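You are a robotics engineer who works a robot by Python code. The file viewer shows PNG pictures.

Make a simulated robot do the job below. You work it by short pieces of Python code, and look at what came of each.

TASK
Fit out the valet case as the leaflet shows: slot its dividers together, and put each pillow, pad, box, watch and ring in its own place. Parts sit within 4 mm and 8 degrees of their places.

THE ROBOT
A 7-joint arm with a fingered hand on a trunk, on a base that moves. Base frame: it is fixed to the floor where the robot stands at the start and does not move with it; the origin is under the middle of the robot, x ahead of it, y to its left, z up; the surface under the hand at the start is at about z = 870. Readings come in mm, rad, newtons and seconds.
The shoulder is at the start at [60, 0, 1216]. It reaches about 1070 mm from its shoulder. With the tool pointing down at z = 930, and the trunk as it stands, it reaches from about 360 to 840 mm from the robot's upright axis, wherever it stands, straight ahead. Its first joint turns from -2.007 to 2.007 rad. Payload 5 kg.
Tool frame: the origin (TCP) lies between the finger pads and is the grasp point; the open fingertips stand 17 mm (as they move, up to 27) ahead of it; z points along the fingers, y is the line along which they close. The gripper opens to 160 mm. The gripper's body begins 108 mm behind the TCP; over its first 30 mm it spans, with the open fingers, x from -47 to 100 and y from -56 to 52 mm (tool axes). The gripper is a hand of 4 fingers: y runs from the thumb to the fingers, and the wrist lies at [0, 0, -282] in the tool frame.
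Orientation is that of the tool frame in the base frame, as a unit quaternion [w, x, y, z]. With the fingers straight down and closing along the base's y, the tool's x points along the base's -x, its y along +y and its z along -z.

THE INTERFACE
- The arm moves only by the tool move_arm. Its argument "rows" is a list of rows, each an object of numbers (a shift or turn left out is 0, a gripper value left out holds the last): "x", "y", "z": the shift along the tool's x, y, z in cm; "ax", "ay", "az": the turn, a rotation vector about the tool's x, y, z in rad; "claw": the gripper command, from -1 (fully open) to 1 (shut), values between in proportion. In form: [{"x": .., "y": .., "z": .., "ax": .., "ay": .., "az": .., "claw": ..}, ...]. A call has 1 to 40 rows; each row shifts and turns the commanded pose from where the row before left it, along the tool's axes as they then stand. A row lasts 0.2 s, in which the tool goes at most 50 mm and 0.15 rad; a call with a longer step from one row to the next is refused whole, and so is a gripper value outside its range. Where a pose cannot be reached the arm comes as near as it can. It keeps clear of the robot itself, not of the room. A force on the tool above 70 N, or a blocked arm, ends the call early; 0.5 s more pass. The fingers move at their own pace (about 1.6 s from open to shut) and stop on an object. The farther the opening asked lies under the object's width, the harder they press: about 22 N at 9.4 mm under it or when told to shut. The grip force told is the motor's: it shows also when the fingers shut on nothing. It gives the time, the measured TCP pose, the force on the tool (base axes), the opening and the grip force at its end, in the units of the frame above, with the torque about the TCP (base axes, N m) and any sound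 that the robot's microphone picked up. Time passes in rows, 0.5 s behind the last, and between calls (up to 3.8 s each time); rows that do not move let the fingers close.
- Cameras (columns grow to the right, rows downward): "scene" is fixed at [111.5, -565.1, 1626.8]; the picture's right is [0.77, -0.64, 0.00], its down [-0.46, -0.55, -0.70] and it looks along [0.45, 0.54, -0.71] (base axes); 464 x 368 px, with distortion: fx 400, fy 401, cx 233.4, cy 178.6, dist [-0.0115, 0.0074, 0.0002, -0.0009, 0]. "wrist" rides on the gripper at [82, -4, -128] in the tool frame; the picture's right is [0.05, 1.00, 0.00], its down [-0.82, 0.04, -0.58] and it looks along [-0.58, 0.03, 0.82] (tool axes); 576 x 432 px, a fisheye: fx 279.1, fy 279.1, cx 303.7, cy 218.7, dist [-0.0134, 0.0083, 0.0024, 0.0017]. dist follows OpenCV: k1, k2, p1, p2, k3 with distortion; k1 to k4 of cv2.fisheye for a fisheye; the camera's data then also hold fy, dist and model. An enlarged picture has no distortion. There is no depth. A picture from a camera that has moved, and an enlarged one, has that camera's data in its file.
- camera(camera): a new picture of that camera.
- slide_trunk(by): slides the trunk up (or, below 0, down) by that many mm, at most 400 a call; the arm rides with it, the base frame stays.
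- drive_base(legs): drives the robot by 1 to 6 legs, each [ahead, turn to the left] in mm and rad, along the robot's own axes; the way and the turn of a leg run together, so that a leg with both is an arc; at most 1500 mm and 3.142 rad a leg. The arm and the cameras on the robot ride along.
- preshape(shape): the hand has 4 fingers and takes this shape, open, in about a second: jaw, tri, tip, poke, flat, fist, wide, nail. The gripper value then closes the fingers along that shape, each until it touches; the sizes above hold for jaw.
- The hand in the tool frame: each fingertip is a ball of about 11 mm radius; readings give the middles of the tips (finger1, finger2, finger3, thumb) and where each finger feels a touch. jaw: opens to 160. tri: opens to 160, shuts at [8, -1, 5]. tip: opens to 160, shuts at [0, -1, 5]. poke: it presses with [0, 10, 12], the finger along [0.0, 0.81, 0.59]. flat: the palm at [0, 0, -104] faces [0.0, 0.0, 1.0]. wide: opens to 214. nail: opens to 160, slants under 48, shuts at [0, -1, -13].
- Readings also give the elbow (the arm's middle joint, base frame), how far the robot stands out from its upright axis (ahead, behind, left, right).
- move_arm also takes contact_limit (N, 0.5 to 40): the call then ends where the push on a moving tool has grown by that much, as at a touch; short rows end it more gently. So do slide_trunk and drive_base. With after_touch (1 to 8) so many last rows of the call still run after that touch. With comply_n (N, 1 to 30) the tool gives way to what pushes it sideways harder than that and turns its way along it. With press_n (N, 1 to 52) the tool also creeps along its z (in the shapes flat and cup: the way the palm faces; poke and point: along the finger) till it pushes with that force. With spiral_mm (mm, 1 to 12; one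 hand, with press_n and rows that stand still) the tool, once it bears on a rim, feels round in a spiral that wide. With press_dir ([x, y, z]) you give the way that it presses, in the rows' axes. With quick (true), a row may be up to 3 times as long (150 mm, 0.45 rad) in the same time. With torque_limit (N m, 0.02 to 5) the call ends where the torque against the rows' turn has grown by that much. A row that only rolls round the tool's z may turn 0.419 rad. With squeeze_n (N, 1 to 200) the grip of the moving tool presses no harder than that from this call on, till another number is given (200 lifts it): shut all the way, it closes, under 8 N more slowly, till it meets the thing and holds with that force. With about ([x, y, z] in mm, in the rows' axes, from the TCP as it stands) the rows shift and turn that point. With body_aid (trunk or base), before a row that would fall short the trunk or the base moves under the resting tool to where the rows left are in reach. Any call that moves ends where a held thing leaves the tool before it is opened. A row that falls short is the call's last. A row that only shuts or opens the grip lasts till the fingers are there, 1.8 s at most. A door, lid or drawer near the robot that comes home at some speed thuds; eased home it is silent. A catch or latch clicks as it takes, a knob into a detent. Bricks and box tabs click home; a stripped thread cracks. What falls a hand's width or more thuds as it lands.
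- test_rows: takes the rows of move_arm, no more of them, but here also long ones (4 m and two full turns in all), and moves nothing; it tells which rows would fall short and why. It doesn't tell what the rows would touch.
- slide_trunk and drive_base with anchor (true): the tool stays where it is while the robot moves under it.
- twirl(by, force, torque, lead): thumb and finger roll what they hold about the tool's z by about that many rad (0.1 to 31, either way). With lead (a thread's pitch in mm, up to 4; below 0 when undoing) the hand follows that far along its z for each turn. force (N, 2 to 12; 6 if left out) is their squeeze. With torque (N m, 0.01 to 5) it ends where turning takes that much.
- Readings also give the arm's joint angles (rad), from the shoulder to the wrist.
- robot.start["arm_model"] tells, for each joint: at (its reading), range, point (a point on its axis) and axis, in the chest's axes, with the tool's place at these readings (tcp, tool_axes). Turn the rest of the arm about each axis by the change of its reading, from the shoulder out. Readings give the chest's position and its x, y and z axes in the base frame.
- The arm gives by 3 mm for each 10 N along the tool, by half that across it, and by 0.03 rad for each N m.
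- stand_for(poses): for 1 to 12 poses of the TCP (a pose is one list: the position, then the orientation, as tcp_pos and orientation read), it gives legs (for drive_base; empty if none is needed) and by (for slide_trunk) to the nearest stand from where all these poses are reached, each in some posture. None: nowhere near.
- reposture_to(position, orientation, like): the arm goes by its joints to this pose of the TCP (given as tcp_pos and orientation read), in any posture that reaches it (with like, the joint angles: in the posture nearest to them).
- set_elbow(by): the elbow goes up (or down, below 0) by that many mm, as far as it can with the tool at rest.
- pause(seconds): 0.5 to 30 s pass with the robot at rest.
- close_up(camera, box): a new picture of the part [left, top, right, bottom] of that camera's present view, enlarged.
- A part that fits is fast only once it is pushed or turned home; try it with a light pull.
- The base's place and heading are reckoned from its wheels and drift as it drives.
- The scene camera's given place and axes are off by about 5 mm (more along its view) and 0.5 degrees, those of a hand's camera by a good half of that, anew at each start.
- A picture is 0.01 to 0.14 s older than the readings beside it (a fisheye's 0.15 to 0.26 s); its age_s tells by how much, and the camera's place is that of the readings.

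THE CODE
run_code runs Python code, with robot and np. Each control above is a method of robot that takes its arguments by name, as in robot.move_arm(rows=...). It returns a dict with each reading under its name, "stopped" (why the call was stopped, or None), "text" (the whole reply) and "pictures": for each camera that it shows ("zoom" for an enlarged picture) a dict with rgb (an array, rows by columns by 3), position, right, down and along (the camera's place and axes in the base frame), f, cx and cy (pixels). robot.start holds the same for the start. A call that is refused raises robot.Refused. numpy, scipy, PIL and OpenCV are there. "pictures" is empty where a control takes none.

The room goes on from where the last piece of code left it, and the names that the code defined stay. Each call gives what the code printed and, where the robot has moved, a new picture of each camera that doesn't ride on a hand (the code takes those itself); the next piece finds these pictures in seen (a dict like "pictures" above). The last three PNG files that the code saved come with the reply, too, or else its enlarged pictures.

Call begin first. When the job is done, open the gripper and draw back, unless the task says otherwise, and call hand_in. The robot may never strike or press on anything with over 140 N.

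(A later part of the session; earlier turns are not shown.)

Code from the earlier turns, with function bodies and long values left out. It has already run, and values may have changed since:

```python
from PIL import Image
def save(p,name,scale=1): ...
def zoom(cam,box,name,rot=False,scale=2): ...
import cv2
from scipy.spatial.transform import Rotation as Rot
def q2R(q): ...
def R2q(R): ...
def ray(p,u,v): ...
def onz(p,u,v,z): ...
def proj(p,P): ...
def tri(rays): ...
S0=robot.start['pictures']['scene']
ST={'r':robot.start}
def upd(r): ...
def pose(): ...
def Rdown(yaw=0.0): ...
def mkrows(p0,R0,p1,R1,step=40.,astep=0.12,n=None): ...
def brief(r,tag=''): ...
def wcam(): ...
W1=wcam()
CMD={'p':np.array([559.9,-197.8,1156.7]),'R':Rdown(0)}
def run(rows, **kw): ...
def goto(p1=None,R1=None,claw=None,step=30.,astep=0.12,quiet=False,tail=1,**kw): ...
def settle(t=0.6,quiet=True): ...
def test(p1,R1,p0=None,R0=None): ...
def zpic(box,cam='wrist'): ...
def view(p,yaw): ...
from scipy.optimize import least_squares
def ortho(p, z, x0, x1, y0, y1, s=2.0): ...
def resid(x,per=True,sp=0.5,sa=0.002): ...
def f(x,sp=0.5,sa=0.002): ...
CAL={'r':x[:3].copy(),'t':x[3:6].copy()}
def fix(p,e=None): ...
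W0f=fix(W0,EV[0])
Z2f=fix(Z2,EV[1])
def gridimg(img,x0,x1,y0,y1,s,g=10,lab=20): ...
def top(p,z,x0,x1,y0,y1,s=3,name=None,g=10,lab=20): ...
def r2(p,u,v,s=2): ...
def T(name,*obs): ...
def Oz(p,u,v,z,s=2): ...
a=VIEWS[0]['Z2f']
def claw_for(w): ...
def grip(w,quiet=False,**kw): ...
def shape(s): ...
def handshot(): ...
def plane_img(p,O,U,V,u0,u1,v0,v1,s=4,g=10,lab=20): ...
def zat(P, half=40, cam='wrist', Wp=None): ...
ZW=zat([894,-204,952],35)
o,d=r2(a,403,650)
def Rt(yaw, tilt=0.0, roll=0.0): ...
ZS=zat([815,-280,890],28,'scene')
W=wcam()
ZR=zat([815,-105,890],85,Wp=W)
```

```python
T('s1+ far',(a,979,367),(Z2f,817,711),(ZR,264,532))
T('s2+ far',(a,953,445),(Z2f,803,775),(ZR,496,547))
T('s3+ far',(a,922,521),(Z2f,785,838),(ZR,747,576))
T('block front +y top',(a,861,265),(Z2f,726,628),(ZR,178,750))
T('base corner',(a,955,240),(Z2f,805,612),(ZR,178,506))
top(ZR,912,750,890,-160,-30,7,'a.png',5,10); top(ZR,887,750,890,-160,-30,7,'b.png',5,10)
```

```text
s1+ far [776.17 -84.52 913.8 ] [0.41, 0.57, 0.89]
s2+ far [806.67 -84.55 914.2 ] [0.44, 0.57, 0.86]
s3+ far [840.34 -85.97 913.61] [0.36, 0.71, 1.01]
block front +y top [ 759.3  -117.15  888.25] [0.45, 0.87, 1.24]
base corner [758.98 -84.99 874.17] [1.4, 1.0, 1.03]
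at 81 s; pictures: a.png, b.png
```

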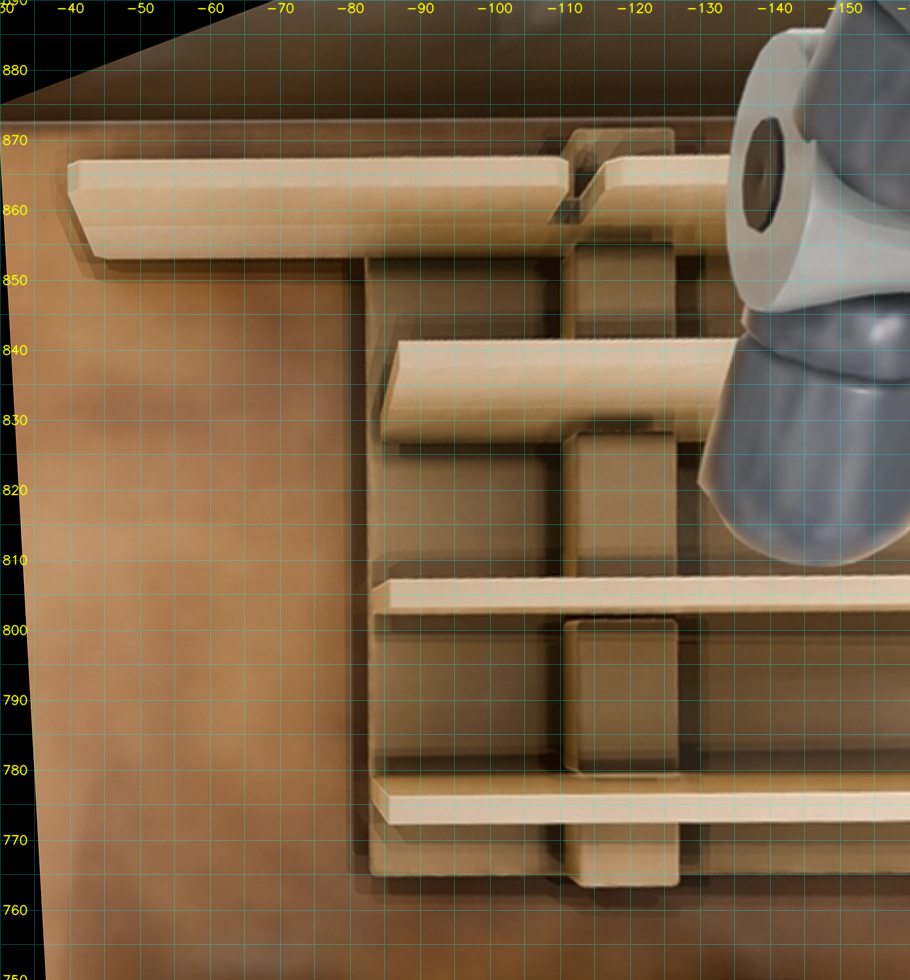

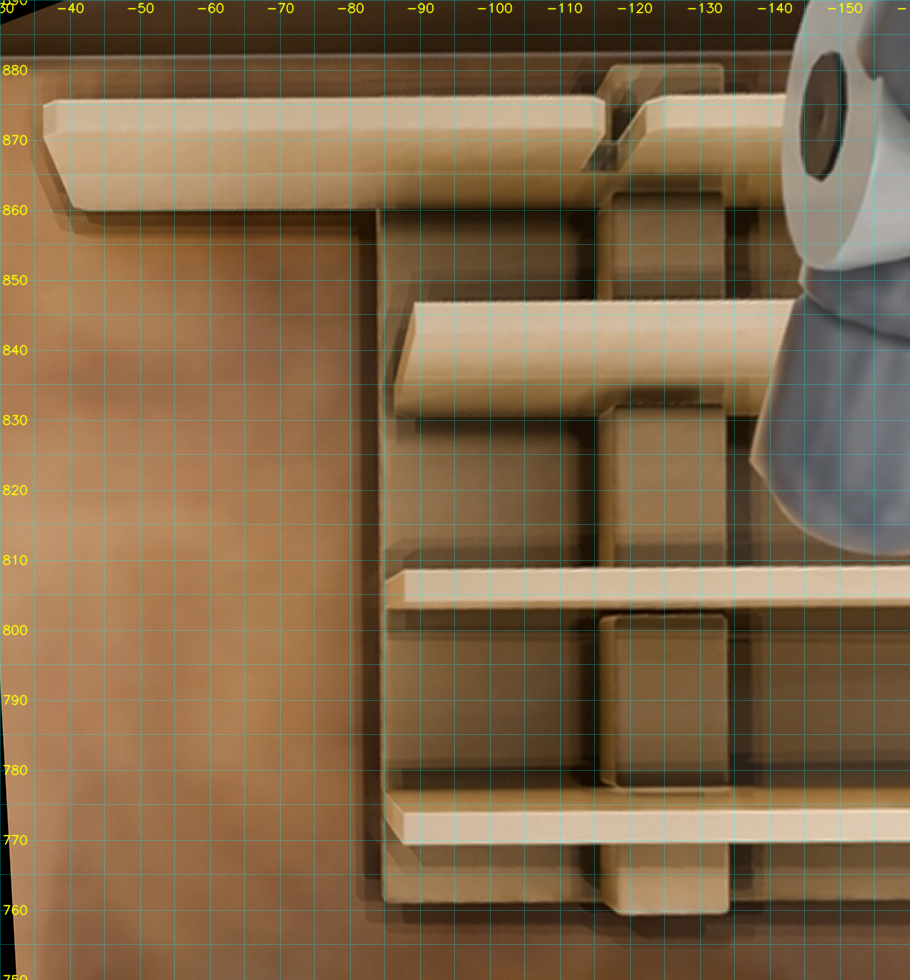

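```python
goto([760,-170,1050],quiet=True); goto([580,-100,1060],Rdown(-45),quiet=True); goto([540,230,1020],Rdown(0),claw=-1); settle(1.2)
W=wcam(); C1=fix(W); save(W,'w.png',2)
C1z={}
for n,P in dict(far=[635,228,908],near=[430,232,908],left=[535,378,908],right=[530,82,908],farL=[635,330,908],farR=[635,120,908]).items():
    try: C1z[n]=zat(P,60,Wp=W)
    except Exception as ex: print(n,ex)
top(C1,910,400,680,40,420,3,'a.png')
```

```text
t 87.3 p [538.9, 228.9, 1017.9] yaw -0.11 tilt 0.26 F [0.2, 0.1, 0.2] M [0.0, -0.02, -0.01] w 159.1 g 0.1
at 88 s; pictures: scene, w.png, a.png
```

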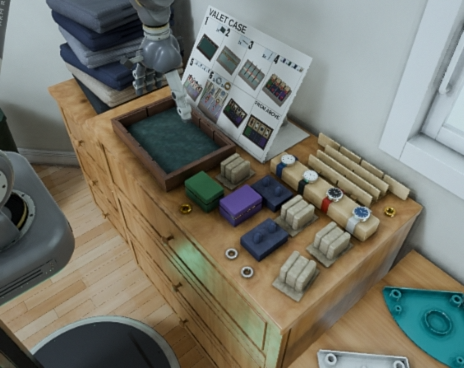

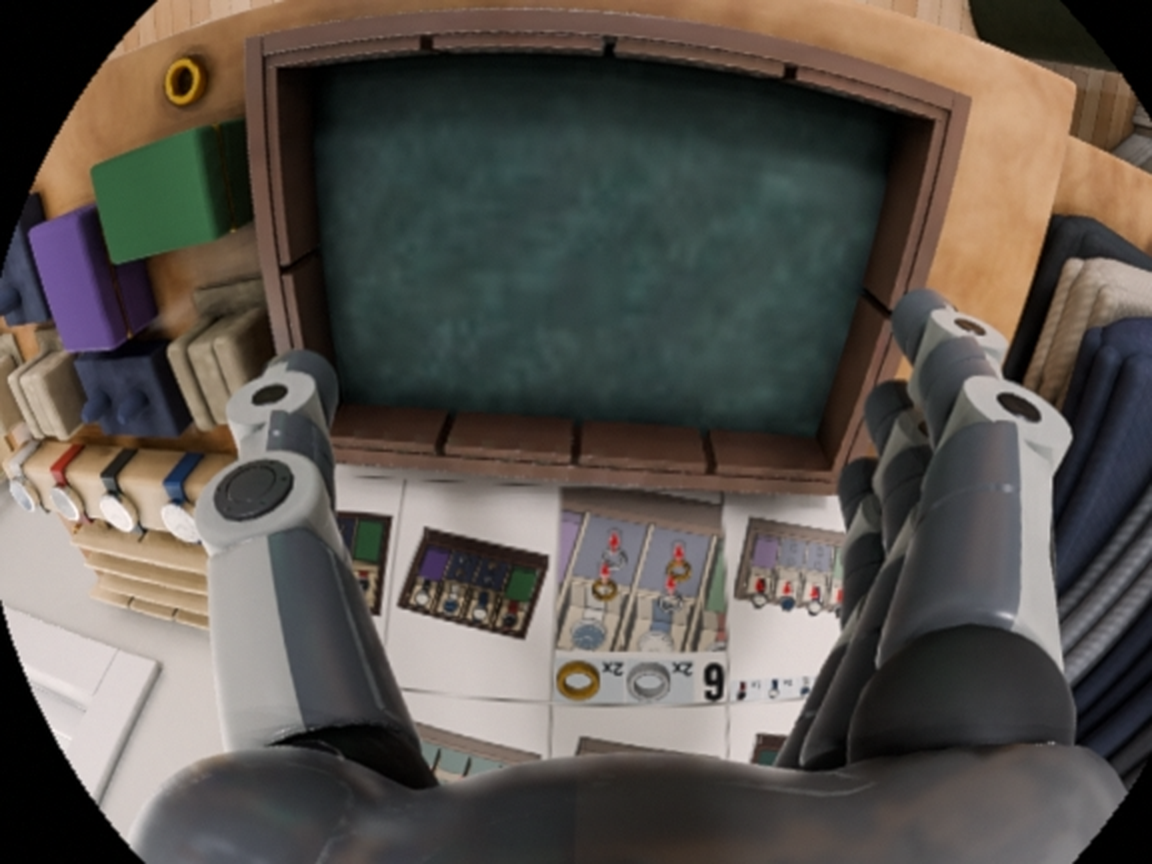

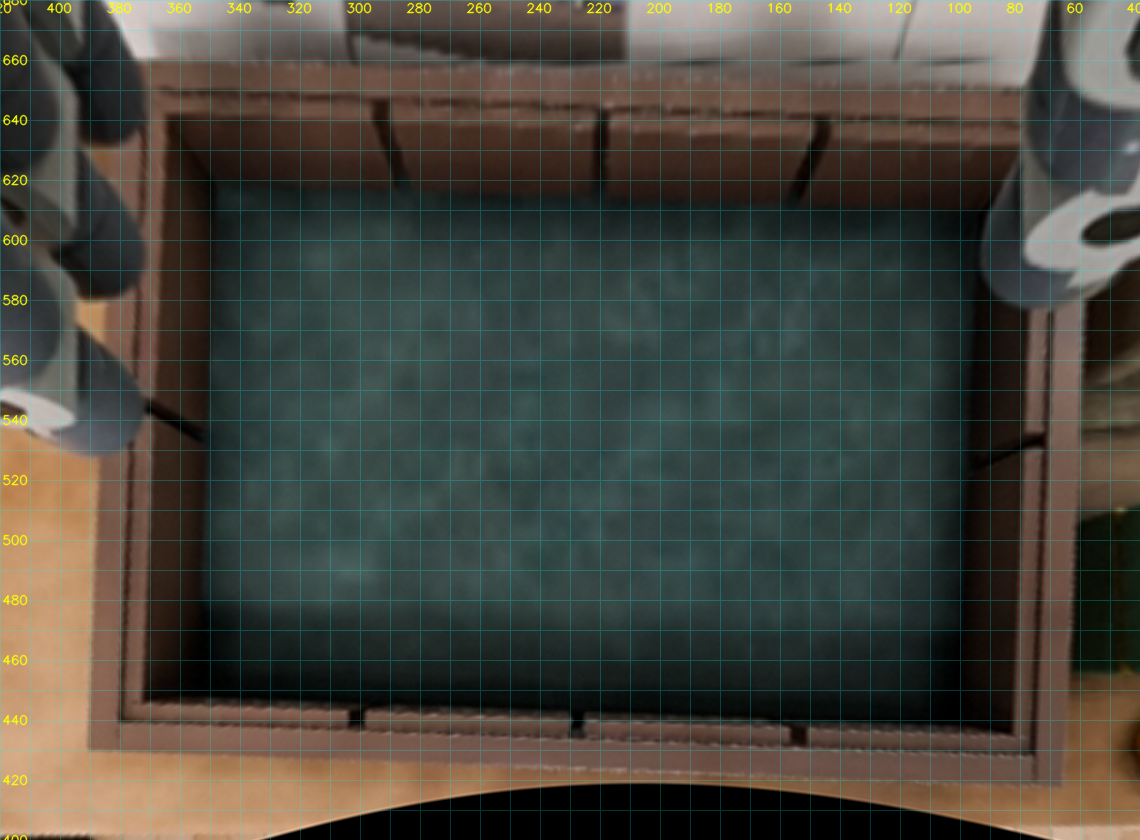

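```python
def sheet(ps,name,cols=2,size=576):
    ims=[cv2.resize(np.asarray(p['rgb'] if isinstance(p,dict) else p).astype(np.uint8),(size,size),interpolation=cv2.INTER_CUBIC) for p in ps]
    while len(ims)%cols: ims.append(np.zeros_like(ims[0]))
    Image.fromarray(np.vstack([np.hstack(ims[i:i+cols]) for i in range(0,len(ims),cols)])).save(name)
def gam(p,g=0.6):
    return (255*(np.asarray(p['rgb'] if isinstance(p,dict) else p)/255.)**g).astype(np.uint8)
G={'R':[533,76,912],'L':[544,370,912],'N2':[441,227,912],'F2':[637,220,912]}
W=wcam()
A1={k:zat(P,24,Wp=W) for k,P in G.items()}
goto([540,260,1020],Rdown(-90)); settle(1.2)
W=wcam(); C2=fix(W)
A2={}
for k,P in G.items():
    try: A2[k]=zat(P,24,Wp=W)
    except Exception as ex: print(k,ex)
sheet([gam(A1[k]) for k in G],'a.png'); sheet([gam(A2[k]) for k in G if k in A2],'b.png'); save(W,'w.png',2)
print([p['rgb'].shape for p in A1.values()],[p['rgb'].shape for p in A2.values()])
```

```text
t 91.6 p [539.2, 260.3, 1018.5] yaw -89.84 tilt 0.46 F [-0.2, -0.4, -0.6] M [-0.07, 0.0, -0.03] w 159.1 g 0.1 
[(576, 576, 3), (576, 576, 3), (576, 576, 3), (576, 576, 3)] [(576, 576, 3), (576, 576, 3), (576, 576, 3), (576, 576, 3)]
at 93 s; pictures: scene, a.png, b.png, w.png
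```

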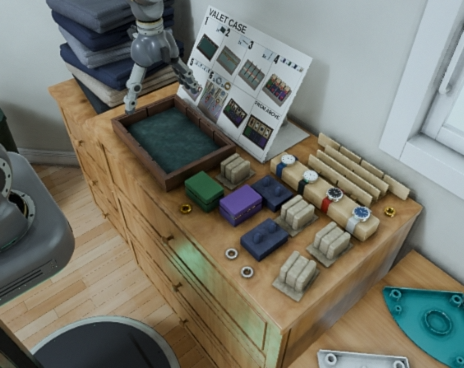

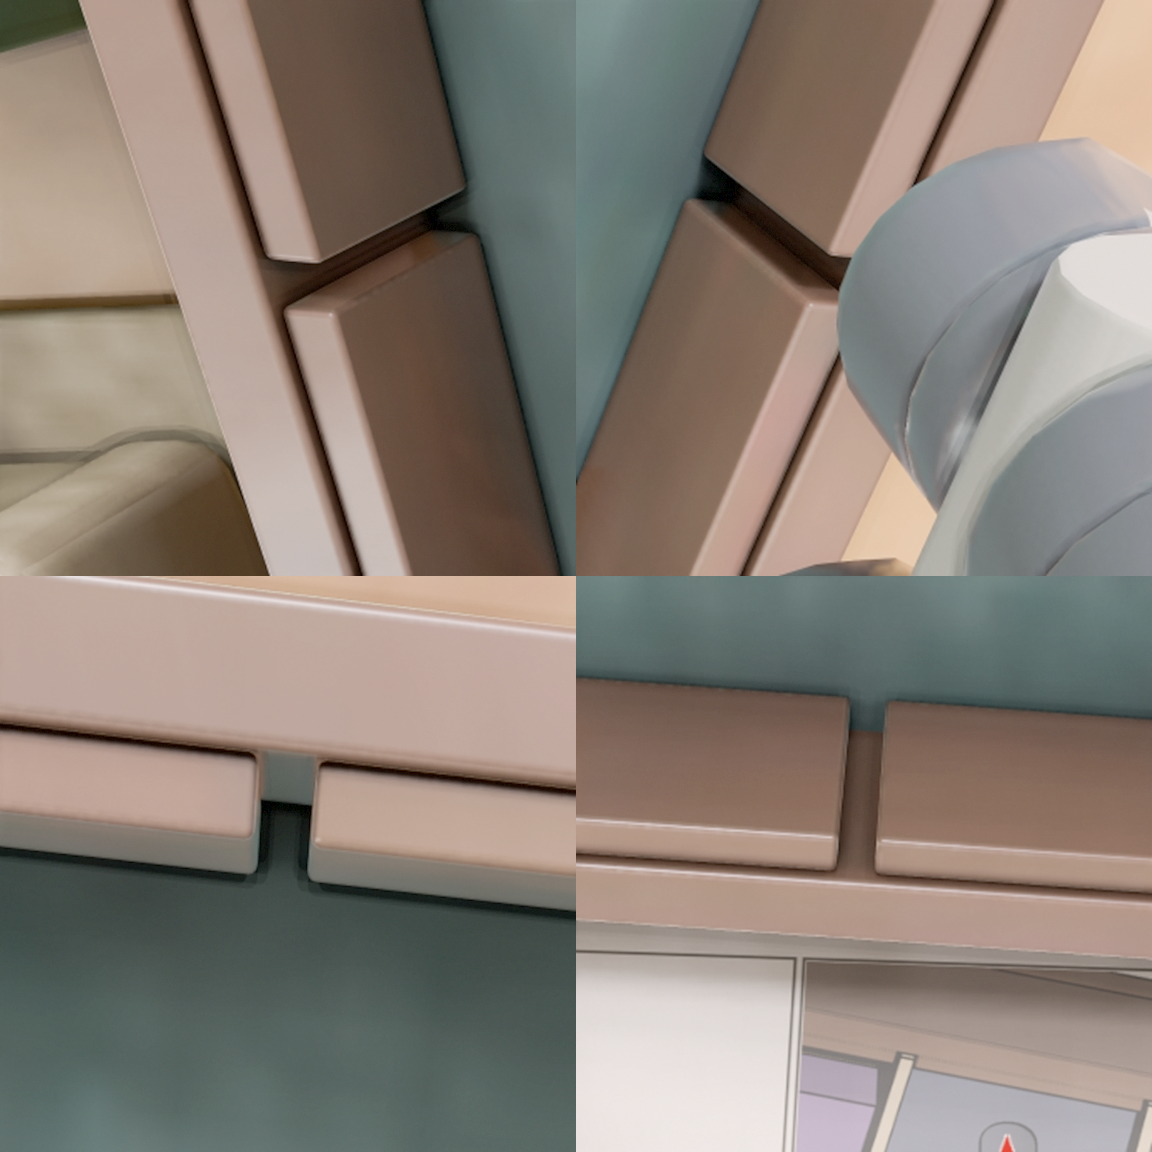

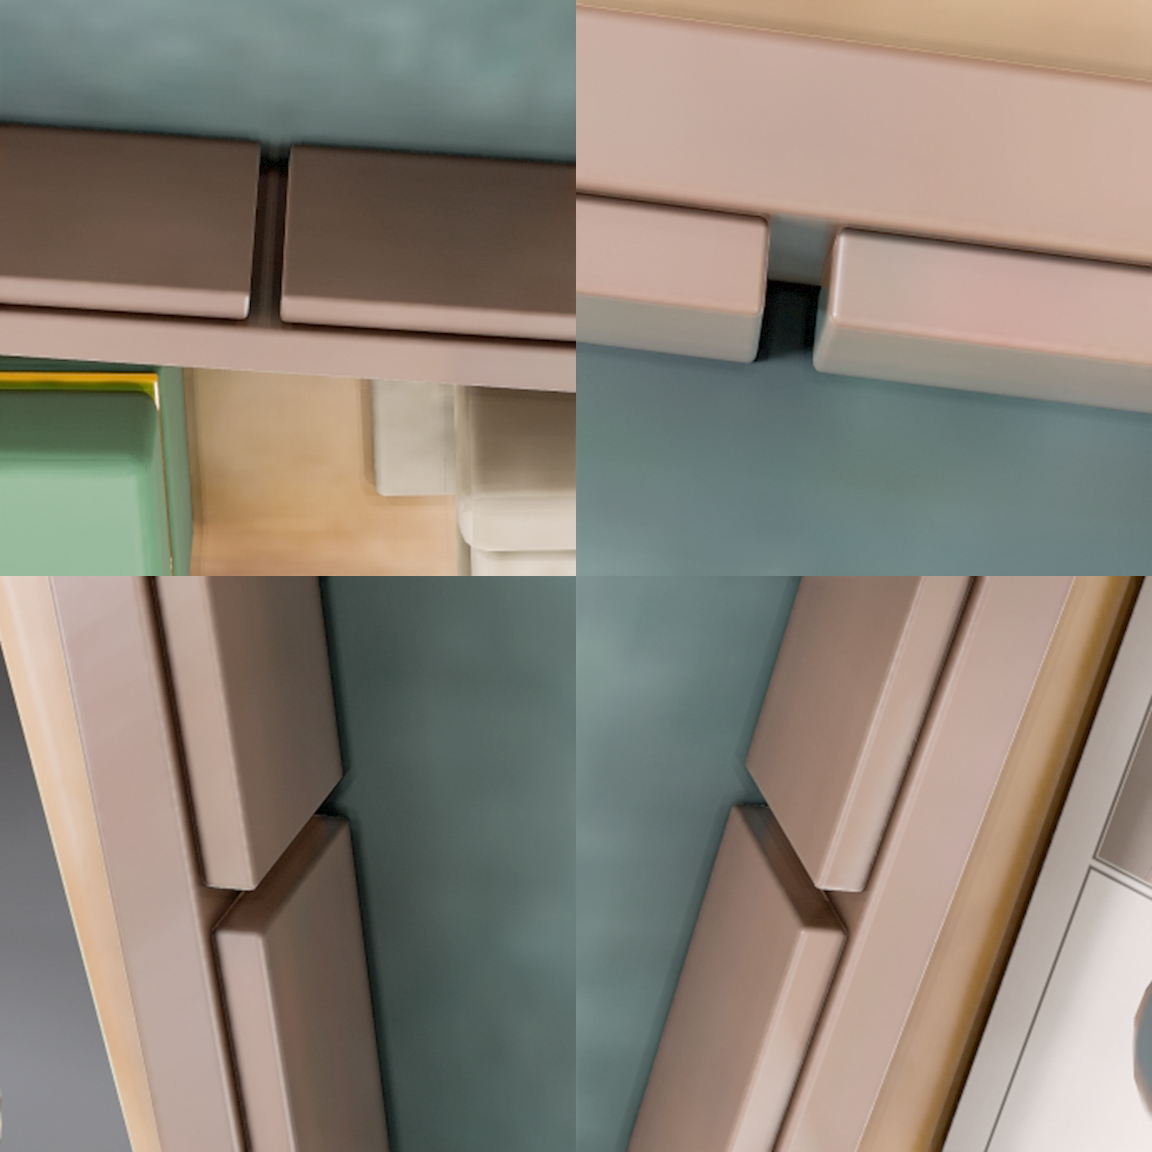

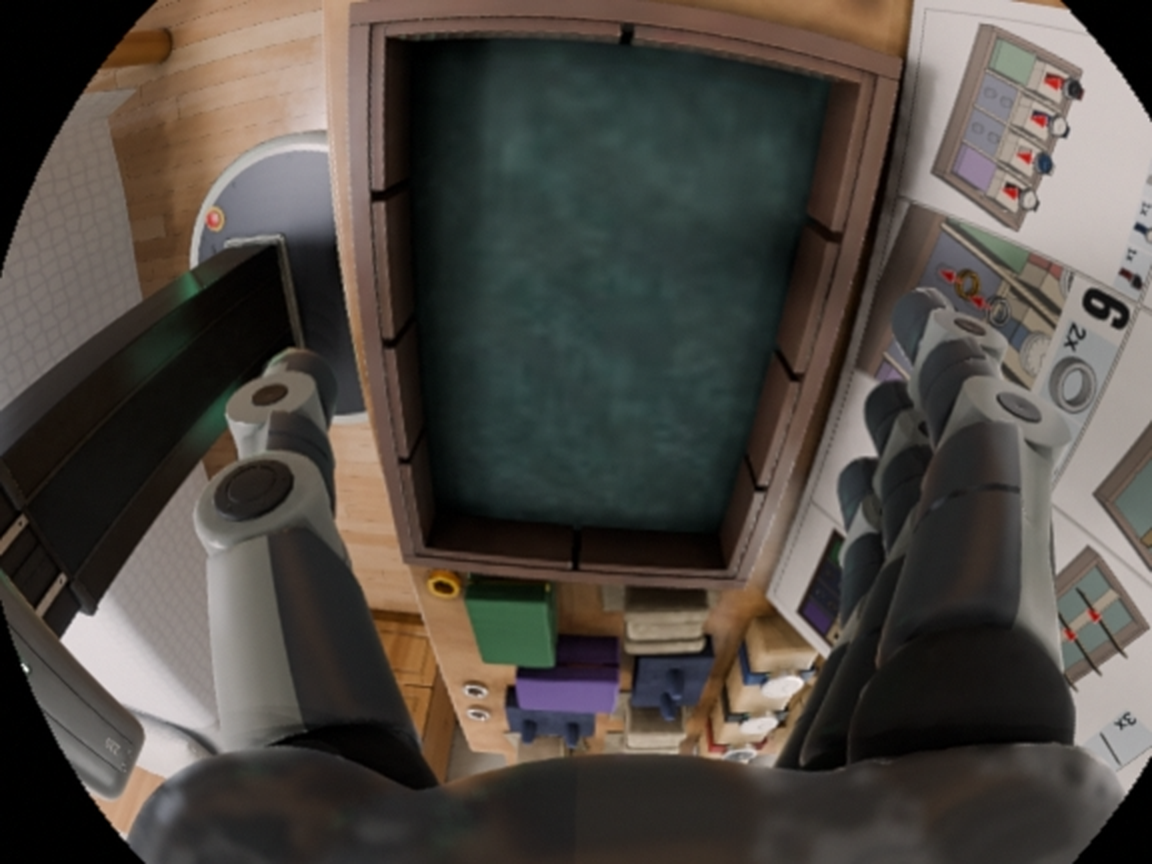

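```python
def T2(n,k,u1,u2): return T(n,(A1[k],*u1,1),(A2[k],*u2,1))
gR=(T2('R n','R',(320,260),(250,296))+T2('R f','R',(336,312),(283,298)))/2
T2('R n out','R',(268,258),(248,318));T2('R f out','R',(286,310),(282,320))
T2('R n floor','R',(466,188),(260,142));T2('R f floor','R',(479,234),(291,144))
gL=(T2('L n','L',(256,252),(189,314))+T2('L f','L',(236,304),(257,321)))/2
T2('L n floor','L',(130,155),(180,362));T2('L f floor','L',(112,200),(238,370))
gN=(T2('N -','N2',(254,262),(265,358))+T2('N +','N2',(315,268),(253,312)))/2
T2('N - floor','N2',(256,298),(349,243))
gF=(T2('F -','F2',(261,262),(228,352))+T2('F +','F2',(302,264),(244,311)))/2
T2('F - floor','F2',(274,122),(157,230))
print(gR,gL,gN,gF,(gR+gL)/2,(gN+gF)/2,np.linalg.norm(gL-gR),np.linalg.norm(gF-gN),np.degrees(np.arctan2(*(gL-gR)[[0,1]])),np.degrees(np.arctan2(*(gF-gN)[[1,0]])))
```

```text
R n [526.99  87.75 926.18] [1.79, 1.79]
R f [532.13  88.21 926.85] [1.61, 1.61]
R n out [526.93  82.23 925.89] [1.57, 1.57]
R f out [532.2   82.68 926.45] [1.5, 1.5]
R n floor [526.94  88.01 894.09] [1.53, 1.53]
R f floor [532.06  88.39 894.67] [1.46, 1.46]
L n [537.7  360.81 924.04] [1.23, 1.23]
L f [543.16 360.55 924.67] [1.07, 1.07]
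L n floor [537.64 360.61 892.42] [1.1, 1.1]
L f floor [542.98 360.29 892.55] [1.01, 1.01]
N - [442.62 224.79 926.89] [1.13, 1.13]
N + [442.5  230.19 926.8 ] [0.83, 0.83]
N - floor [442.56 224.76 894.77] [1.01, 1.01]
F - [627.87 217.5  925.38] [1.38, 1.38]
F + [628.52 222.71 924.73] [1.47, 1.47]
F - floor [627.28 217.53 893.68] [1.48, 1.48]
[529.56  87.98 926.52] [540.43 360.68 924.35] [442.56 227.49 926.85] [628.19 220.1  925.06] [535.   224.33 925.43] [535.38 223.8  925.95] 272.9257398020418 185.78920308148787 2.283825076590967 -2.2804887667811586
at 93 s; pictures: none, as the robot has not moved
```

```python
ZC=zat([420,70,900],30,'scene'); save(ZC,'c.png',2)
G={'R':[530,86,922],'L':[540,363,922],'N2':[441,227,922],'F2':[629,220,922]}
AV=[A1,A2]; CW=[C1,C2]
for p_,yaw in (([590,160,1040],-90),([520,170,1060],-180),([560,300,1060],-180)):
    goto(p_,Rdown(yaw),quiet=True); r=settle(1.2); brief(r)
    W=wcam(); CW.append(fix(W)); A={}
    print(CMD['R'].T@(W['position']-CMD['p']),Rot.from_matrix(CMD['R'].T@np.stack([W['right'],W['down'],W['along']],1)).as_rotvec()*1000)
    for k,P in G.items():
        c=proj(W,P)[0]
        if 10<c[0]<566 and 10<c[1]<422: A[k]=zat(P,22,Wp=W)
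    AV.append(A); print(A.keys())
def orthoS(A,z=922,h=12,s=12):
    out=[]
    for k,P in G.items():
        if k in A: out.append(gridimg(gam(ortho(A[k],z,P[0]-h,P[0]+h,P[1]-h,P[1]+h,s)[0]),P[0]-h,P[0]+h,P[1]-h,P[1]+h,s,2,10))
        else: out.append(np.zeros((2*h*s,2*h*s,3),np.uint8))
    return np.hstack(out)
Image.fromarray(np.vstack([orthoS(A) for A in AV])).save('a.png')
```

```text
t 95.3 p [589.4, 161.3, 1039.4] yaw -89.76 tilt 0.46 F [-0.4, 0.0, -0.3] M [-0.01, -0.02, -0.02] w 159.1 g 0.2 
[  81.4   -3.8 -126.6] [-491.1  -471.91 1458.78]
dict_keys(['R', 'N2', 'F2'])
 t 99.6 p [518.8, 170.4, 1058.7] yaw -179.66 tilt 0.41 F [0.8, -0.1, 0.0] M [0.03, 0.03, 0.01] w 159.1 g 0.1 
[  79.6   -4.6 -126.5] [-491.93 -458.22 1462.92]
dict_keys(['R', 'L', 'N2', 'F2'])
 t 102.5 p [560.5, 300.3, 1057.4] yaw -179.66 tilt 0.41 F [-0.2, 0.4, -0.5] M [0.01, -0.01, 0.03] w 159.1 g 0.0 
[  81.4   -5.3 -124.9] [-491.7  -457.52 1463.2 ]
dict_keys(['R', 'L', 'N2', 'F2'])
at 102 s; pictures: scene, c.png, a.png
```

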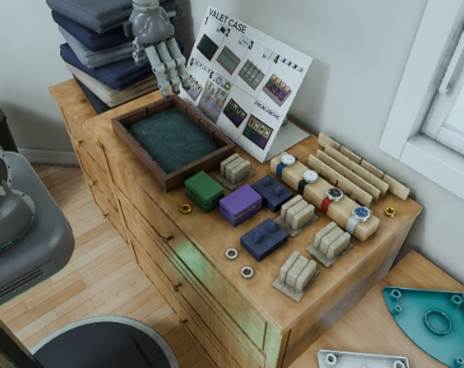

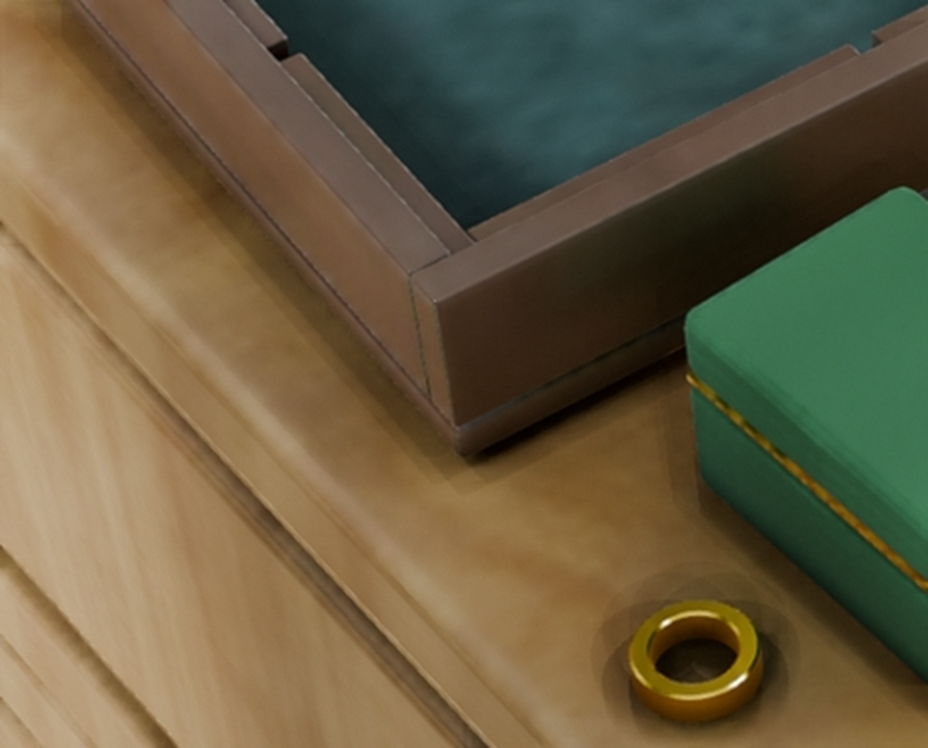

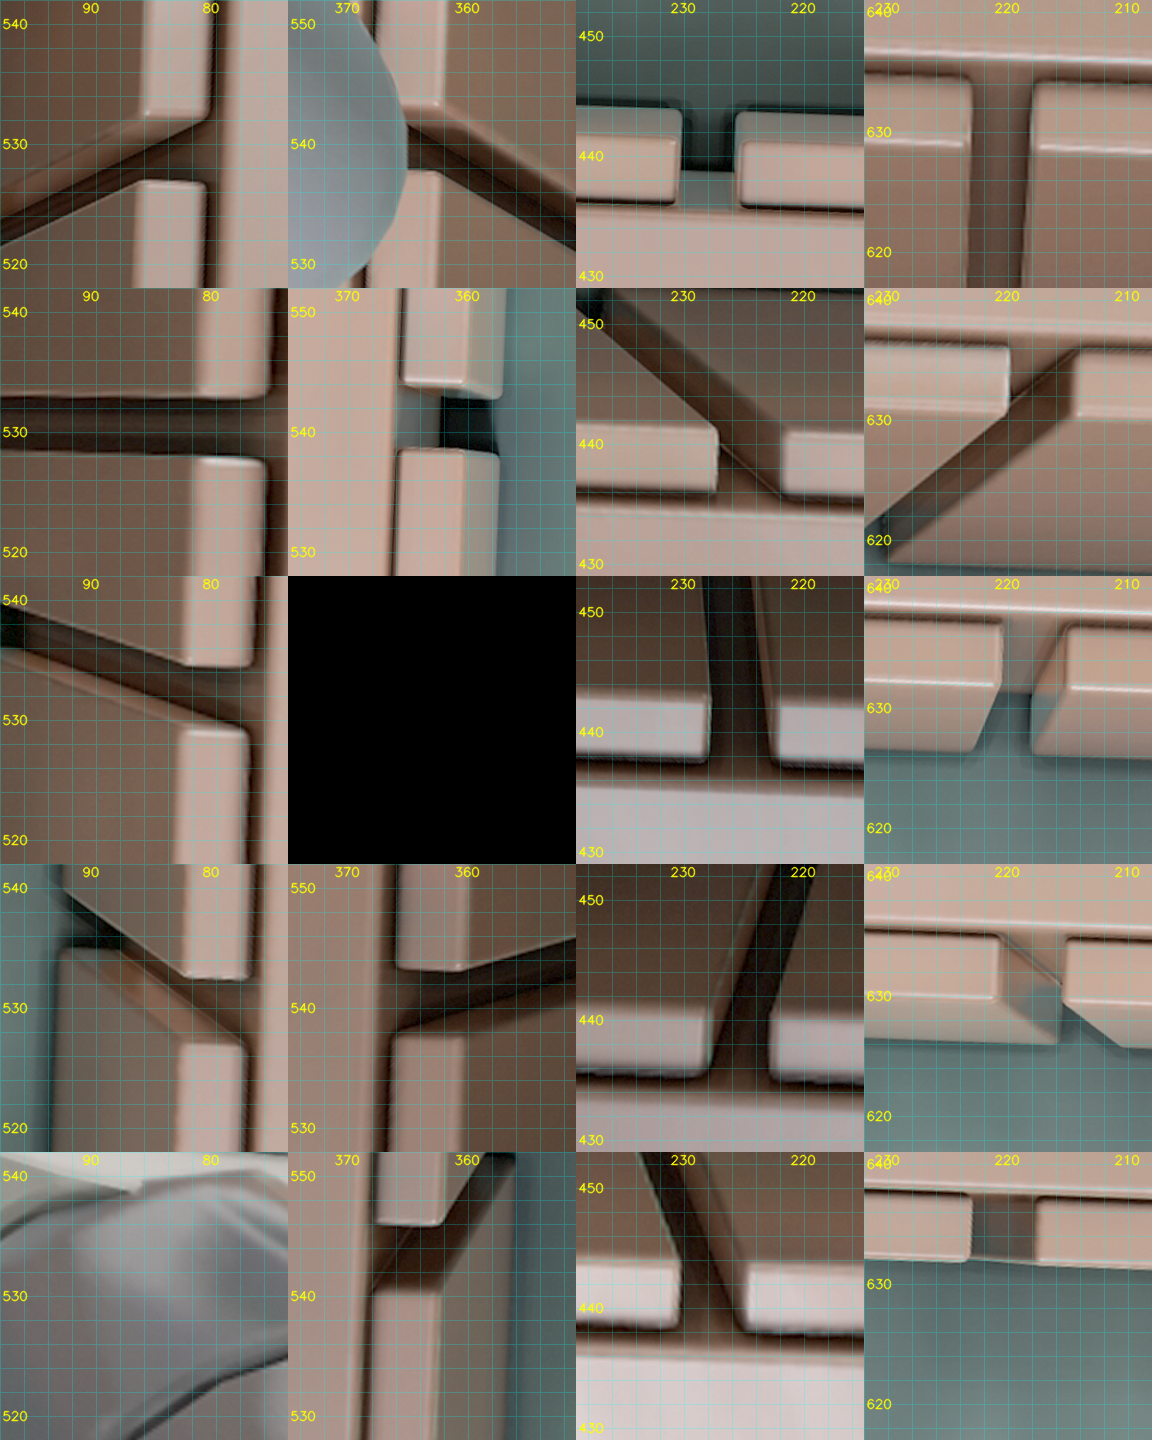

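```python
obs=[dict(R=(529.6,86.0),L=(540.5,362.0),N2=(441.3,227.7),F2=(628.8,220.4)),
dict(R=(530.4,81.1),L=(541.4,360.2),N2=(441.4,224.4),F2=(630.1,217.0)),
dict(R=(532.0,82.3),N2=(442.7,225.0),F2=(631.8,217.6)),
dict(R=(529.8,82.4),L=(540.6,360.2),N2=(440.5,225.3),F2=(629.8,217.8)),
dict(L=(543.2,362.0),N2=(443.6,227.5),F2=(632.0,220.3))]
def cpts(c,yaw,a,b,z):
    ex=np.array([np.cos(yaw),np.sin(yaw),0]); ey=np.array([-np.sin(yaw),np.cos(yaw),0]); C=np.array([c[0],c[1],z])
    return dict(R=C-ey*a/2,L=C+ey*a/2,N2=C-ex*b/2,F2=C+ex*b/2)
def fc(x):
    pts=cpts(x[:2],x[2],x[3],x[4],x[5]); e=x[6:].reshape(-1,6); out=[]
    for i,o in enumerate(obs):
        O=CW[i]['position']
        for k,xy in o.items():
            d=np.array([*xy,922])-O; d=Rot.from_rotvec(e[i,:3]).apply(d); O2=O+e[i,3:]
            P=O2+d*(x[5]-O2[2])/d[2]; out+=list((P-pts[k])[:2]/0.2)
    return np.concatenate([out,(e[:,:3]/0.003).ravel(),(e[:,3:]/0.7).ravel()])
s=least_squares(fc,np.concatenate([[536,222,-0.04,278,189,922],np.zeros(30)]),x_scale=np.concatenate([[1,1,.003,1,1,1]]+[[.003]*3+[1]*3]*5))
sd=np.sqrt(np.diag(np.linalg.inv(s.jac.T@s.jac)))
print(s.x[:6],np.degrees(s.x[2]),sd[:6],2*s.cost); e=s.x[6:].reshape(-1,6); print(np.hstack([e[:,:3]*1000,e[:,3:]]))
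B=Oz(ZC,468,457,870); print(B)
for uv in ((438,302),(457,426)):
    o,d=r2(ZC,*uv); t=((B-o)[:2]@d[:2])/(d[:2]@d[:2]); print(o+d*t)
```

```text
[536.5  222.34  -0.04 279.08 189.77 920.61] -2.249317684386093 [0.44 0.44 0.   1.28 0.86 1.22] 27.50175692441677
[[-1.81 -1.93 -0.44  0.2  -1.1   0.74]
 [ 4.02 -1.54  0.37  0.24  0.84 -0.38]
 [ 1.54  0.52 -0.96 -0.44  0.63 -0.51]
 [ 1.89 -3.56 -0.68  0.48  0.14 -0.38]
 [-1.31  0.12 -0.35 -0.47 -0.51  0.53]]
[420.91  74.93 870.  ]
[420.41  75.17 915.72]
[419.92  75.41 879.64]
at 102 s; pictures: none, as the robot has not moved
```

```python
def tipsW(r=None):
    r=r or ST['r']; return np.array(r['tcp_pos'])+np.array(r['fingertips'])@q2R(r['orientation']).T
def touches(r): return [l for l in r['text'].split('\n') if any(w in l for w in ('touch','sound','heard','feel','click','thud'))]
def down(dz,lim=1.5,step=3.,back=0,**kw):
    # straight down in the base frame until a touch
    rows=mkrows(CMD['p'],CMD['R'],CMD['p']+[0,0,-dz],CMD['R'],step)
    r=run(rows[:40],contact_limit=lim,**kw); brief(r); print('  ',touches(r)); return r
goto([540,228,1020],Rdown(-90),claw=claw_for(6),quiet=True); settle(1.5)
goto([540,228,925]); 
r=down(36,1.5,1.5); print(r['text']); r=settle(1,False); print(tipsW(), [l for l in r['text'].split('\n') if 'mean' in l])
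```

```text
t 108.6 p [538.8, 227.2, 921.7] yaw -90.00 tilt 0.11 F [-0.4, -0.3, -0.4] M [0.0, -0.01, 0.02] w 7.2 g 0.0 
 t 112.1 p [539.2, 229.1, 903.4] yaw -90.08 tilt 0.11 F [-0.1, 0.4, -0.1] M [-0.01, 0.04, 0.0] w 7.0 g 0.1 STOP stopped in row 15: the force on the tool changed by as much as was asked; the commanded pose now lies on the row's line, as far along as the tool got
   ['touch: [-, -, -, [6.4, -18.0, 18.4]]']
clock: 112.1
tcp_pos: [539.2, 229.1, 903.4]
orientation: [0.0, 0.708, 0.707, -0.001]
wrist_force: [-0.1, 0.4, -0.1]
moment: [-0.01, 0.04, 0.0]
width: 7.0
grasp_force: 0.1
shape: jaw
fingertips: [[29.9, 12.8, 5.5], [0.2, 13.8, 6.1], [-29.9, 13.7, 5.4], [0.9, -16.7, 3.9]]
touch: [-, -, -, [6.4, -18.0, 18.4]]
joint angles: [-0.63, 0.71, -0.23, 1.85, 0.072, 0.71, 0.061]
elbow: [292.7, 156.8, 1485.6]
joints allow a turn about the tool's z of: [4.189, -3.84]
trunk travel left (down, up): [-825.0, 165.0]
robot x, y, heading: [1.6, 2.1, -0.002]
stands out: [606.0, 302.0, 345.0, 345.0]
chest position: [-0.2, 0.1, 1216.9]
chest axes: [[1.0, 0.0, 0.0], [0.0, 1.0, -0.0002], [0.0, 0.0002, 1.0]]
stopped in row 15: the force on the tool changed by as much as was asked; the commanded pose now lies on the row's line, as far along as the tool got
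 t 113.1 p [540.4, 229.6, 903.7] yaw -90.00 tilt 0.11 F [-0.1, 0.6, 1.2] M [0.01, 0.06, -0.02] w 5.1 g 0.1 
[[553.19 259.49 898.14]
 [554.19 229.79 897.58]
 [554.09 199.69 898.32]
 [523.69 230.49 899.82]] ['mean force: [0.14, 0.01, 1.0]']
at 113 s; pictures: scene
```

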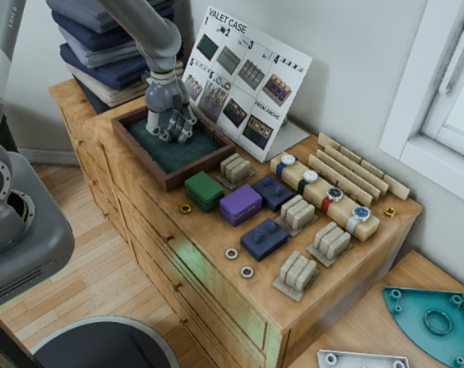

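```python
import re
CMD['p']=np.array([540,228.5,903.5]); CMD['R']=Rdown(-90)
def chain(rows):
    p,R=CMD['p'].copy(),CMD['R'].copy(); out=[(p,R)]
    for w in rows:
        p=p+R@np.array([w.get('x',0),w.get('y',0),w.get('z',0)])*10
        R=R@Rot.from_rotvec([w.get('ax',0),w.get('ay',0),w.get('az',0)]).as_matrix(); out.append((p,R))
    return out
def run(rows,**kw):
    ch=chain(rows)
    r=upd(robot.move_arm(rows=rows,**kw)); pm,Rm=pose()
    if any(k in kw for k in ('comply_n','spiral_mm')):
        CMD['p']=pm; CMD['R']=Rm
    elif r['stopped']:
        m=re.search(r'row (\d+)',str(r['stopped']))
        if m and "row's line" in str(r['stopped']) and 'press_n' not in kw:
            i=int(m.group(1)); (pa,Ra),(pb,Rb)=ch[i-1],ch[i]; d=pb-pa
            t=float((pm-pa)@d/(d@d)) if d@d>1e-9 else 0.5
            CMD['p']=pa+d*t
            CMD['R']=Ra@Rot.from_rotvec(Rot.from_matrix(Ra.T@Rb).as_rotvec()*np.clip(t,-1,1)).as_matrix()
        else:
            CMD['p']=pm; CMD['R']=ch[0][1] if np.allclose(ch[0][1],ch[-1][1]) else Rm
    elif 'press_n' in kw:
        pe,Re=ch[-1]; d=Re@np.array(kw.get('press_dir',[0,0,1.]),float); d/=np.linalg.norm(d)
        CMD['p']=pe+d*(d@(pm-pe)); CMD['R']=Re
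    else:
        CMD['p'],CMD['R']=ch[-1]
    return r
def smooth_rows(p0,R0,p1,R1,step=30.,astep=0.12):
    rv=Rot.from_matrix(R0.T@R1).as_rotvec(); d=np.array(p1,float)-p0
    n=max(1,int(np.ceil(1.5*max(np.linalg.norm(d)/step,np.linalg.norm(rv)/astep))))
    if np.linalg.norm(d)>4: n=max(n,3)
    t=np.linspace(0,1,n+1); s=t*t*(3-2*t); rows=[]
    for i in range(n):
        R=R0@Rot.from_rotvec(rv*s[i]).as_matrix(); ds=s[i+1]-s[i]; v=R.T@d*ds/10
        rows.append(dict(x=float(v[0]),y=float(v[1]),z=float(v[2]),ax=float(rv[0]*ds),ay=float(rv[1]*ds),az=float(rv[2]*ds)))
    return rows
def goto(p1=None,R1=None,claw=None,step=30.,astep=0.12,quiet=False,tail=1,**kw):
    p0,R0=CMD['p'],CMD['R']
    if p1 is None: p1=p0
    if R1 is None: R1=R0
    rows=smooth_rows(p0,R0,p1,R1,step,astep)
    if claw is not None: rows[0]['claw']=float(claw)
    rows+= [dict(x=0.) for _ in range(tail)]
    while rows:
        r=run(rows[:40],**kw); rows=rows[40:]
        if r['stopped']: break
    if not quiet or r['stopped']: brief(r)
    return r
def rel(d,R1=None,**kw): return goto(CMD['p']+np.array(d,float),R1,**kw)
rel([0,0,40]); grip(30); r=settle(1,False)
W=wcam(); p=zpic([250,110,370,270]); 
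# nominal camera in the tool frame
Ct=np.array([[0.0526,0.9987,0.001],[-0.815,0.0435,-0.5778],[-0.5771,0.0295,0.8161]]).T
def toolcam(p,cal=True):
    q=dict(p); q.update(position=np.array([82.,-4,-128]),right=Ct[:,0],down=Ct[:,1],along=Ct[:,2]); return fix(q) if cal else q
p=zpic([230,110,390,270]); q=toolcam(p)
img=cv2.resize(np.asarray(p['rgb']).astype(np.uint8),None,fx=2,fy=2,interpolation=cv2.INTER_CUBIC)
tips=np.array([[30,26,6],[0,26,6],[-30,26,6],[0,-28,4.]])
for t in tips:
    c=proj(q,t)[0]*2+.5; d=t-q['position']; d/=np.linalg.norm(d); e1=np.cross(d,[0,1,0]); e1/=np.linalg.norm(e1); e2=np.cross(d,e1)
    ang=np.linspace(0,2*np.pi,60); uv=proj(q,t+11*(np.outer(np.cos(ang),e1)+np.outer(np.sin(ang),e2)))*2+.5
    cv2.polylines(img,[uv.round().astype(np.int32)],True,(255,255,0),1,cv2.LINE_AA)
Image.fromarray(img).save('a.png'); print(r['fingertips'],q['position'])
```

```text
t 114.1 p [539.2, 227.4, 942.8] yaw -90.08 tilt 0.11 F [-0.6, 0.4, -0.5] M [0.01, 0.03, -0.02] w 5.3 g 0.1 
 t 115.1 p [539.4, 227.5, 942.5] yaw -90.08 tilt 0.11 F [0.1, 0.0, -0.4] M [-0.01, -0.01, 0.02] w 30.4 g 0.0 
   tips [[30.5, 26.3, 6.7], [0.5, 25.2, 6.7], [-30.0, 24.8, 6.8], [-0.8, -28.3, 4.3]] []
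 t 116.1 p [539.4, 227.4, 942.5] yaw -90.08 tilt 0.11 F [-0.4, 0.1, -0.2] M [0.0, -0.03, -0.02] w 30.4 g 0.0 
[[30.5, 26.3, 6.7], [0.5, 25.2, 6.7], [-30.0, 24.8, 6.8], [-0.8, -28.3, 4.3]] [  79.93   -2.88 -128.1 ]
at 116 s; pictures: scene, a.png
```

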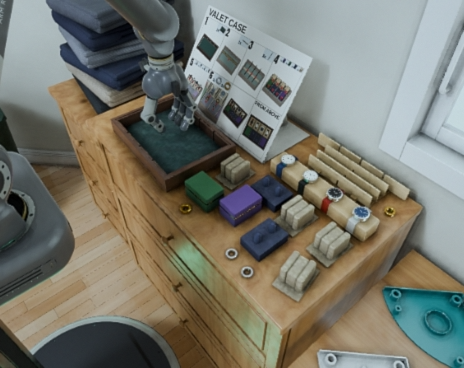

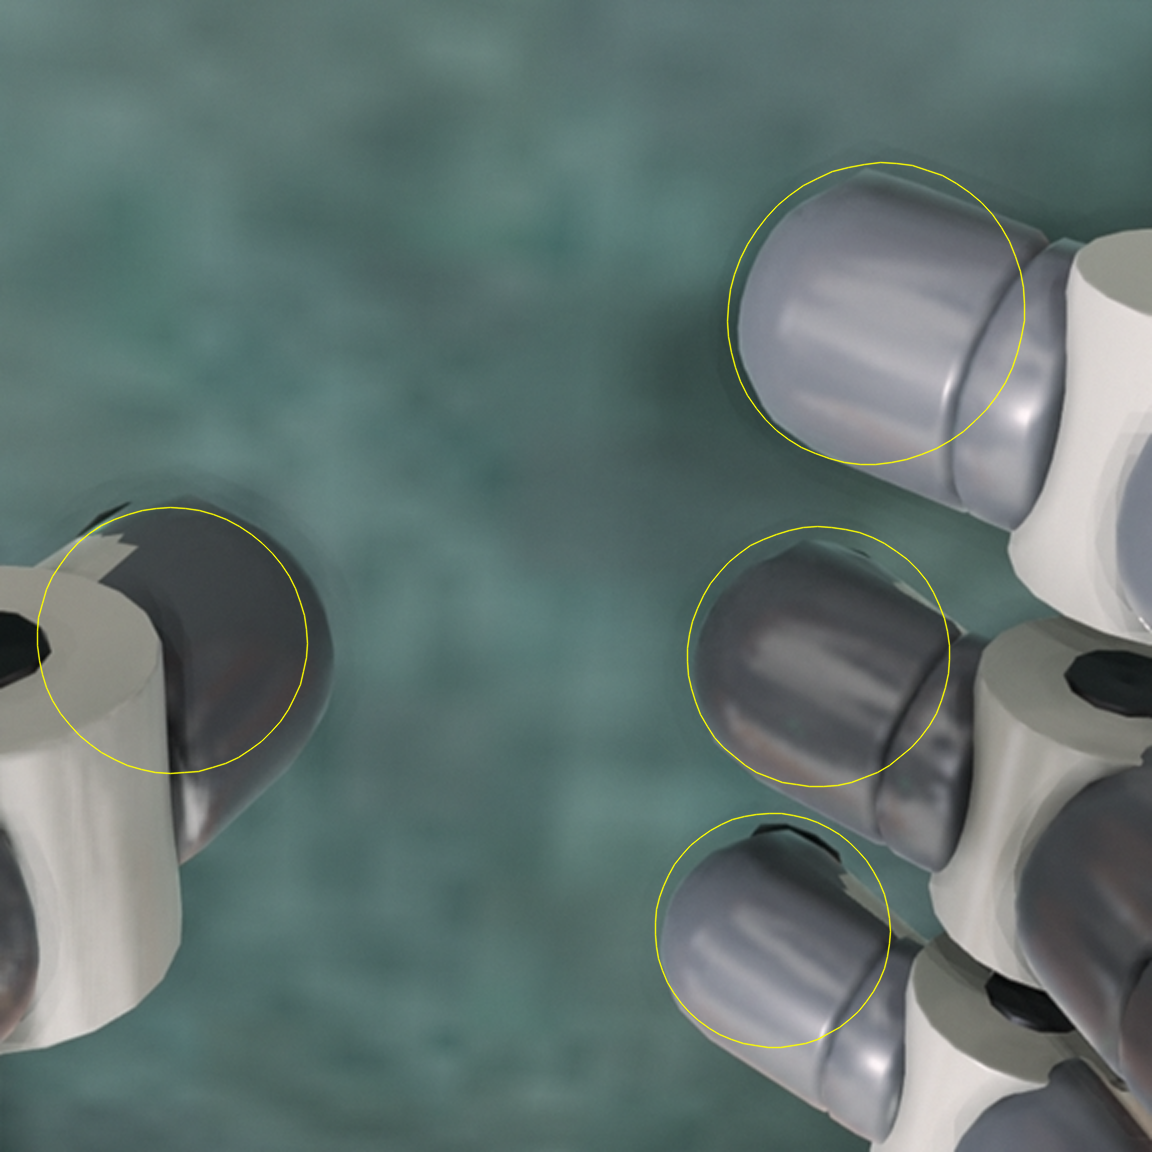

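```python
CAL['t']=CAL['t']+Ct.T@np.array([0,0,1.7])
print(toolcam(p)['position'])
rel([0,0,110],claw=claw_for(6),quiet=True); goto([600,-140,1060],quiet=True)
goto([800,-125,1010],Rt(-90,28)); goto([849,-122,955],step=15,contact_limit=4); r=settle(1,False); print(tipsW())
W=wcam(); save(W,'w.png',2); Z=zat([845,-122,915],70,Wp=W); save(Z,'a.png',2)
save(zat([830,-110,960],50,'scene'),'b.png',2)
```

```text
[  79.93   -2.88 -126.4 ]
 t 124.6 p [800.2, -125.2, 1009.6] yaw -89.58 tilt 28.07 F [0.2, 0.5, 0.5] M [-0.04, 0.0, 0.01] w 5.1 g 0.0 
 t 128.1 p [851.1, -122.3, 956.6] yaw -89.76 tilt 28.07 F [0.2, 0.4, 0.3] M [0.02, 0.0, -0.01] w 5.1 g 0.0 
 t 129.1 p [849.6, -121.1, 954.1] yaw -89.76 tilt 28.07 F [0.5, -0.3, 1.2] M [-0.03, 0.02, 0.0] w 5.1 g 0.1 
[[ 864.83  -91.17  954.85]
 [ 864.09 -120.77  954.35]
 [ 863.87 -151.07  954.57]
 [ 837.53 -120.97  943.58]]
at 129 s; pictures: scene, w.png, a.png, b.png
```

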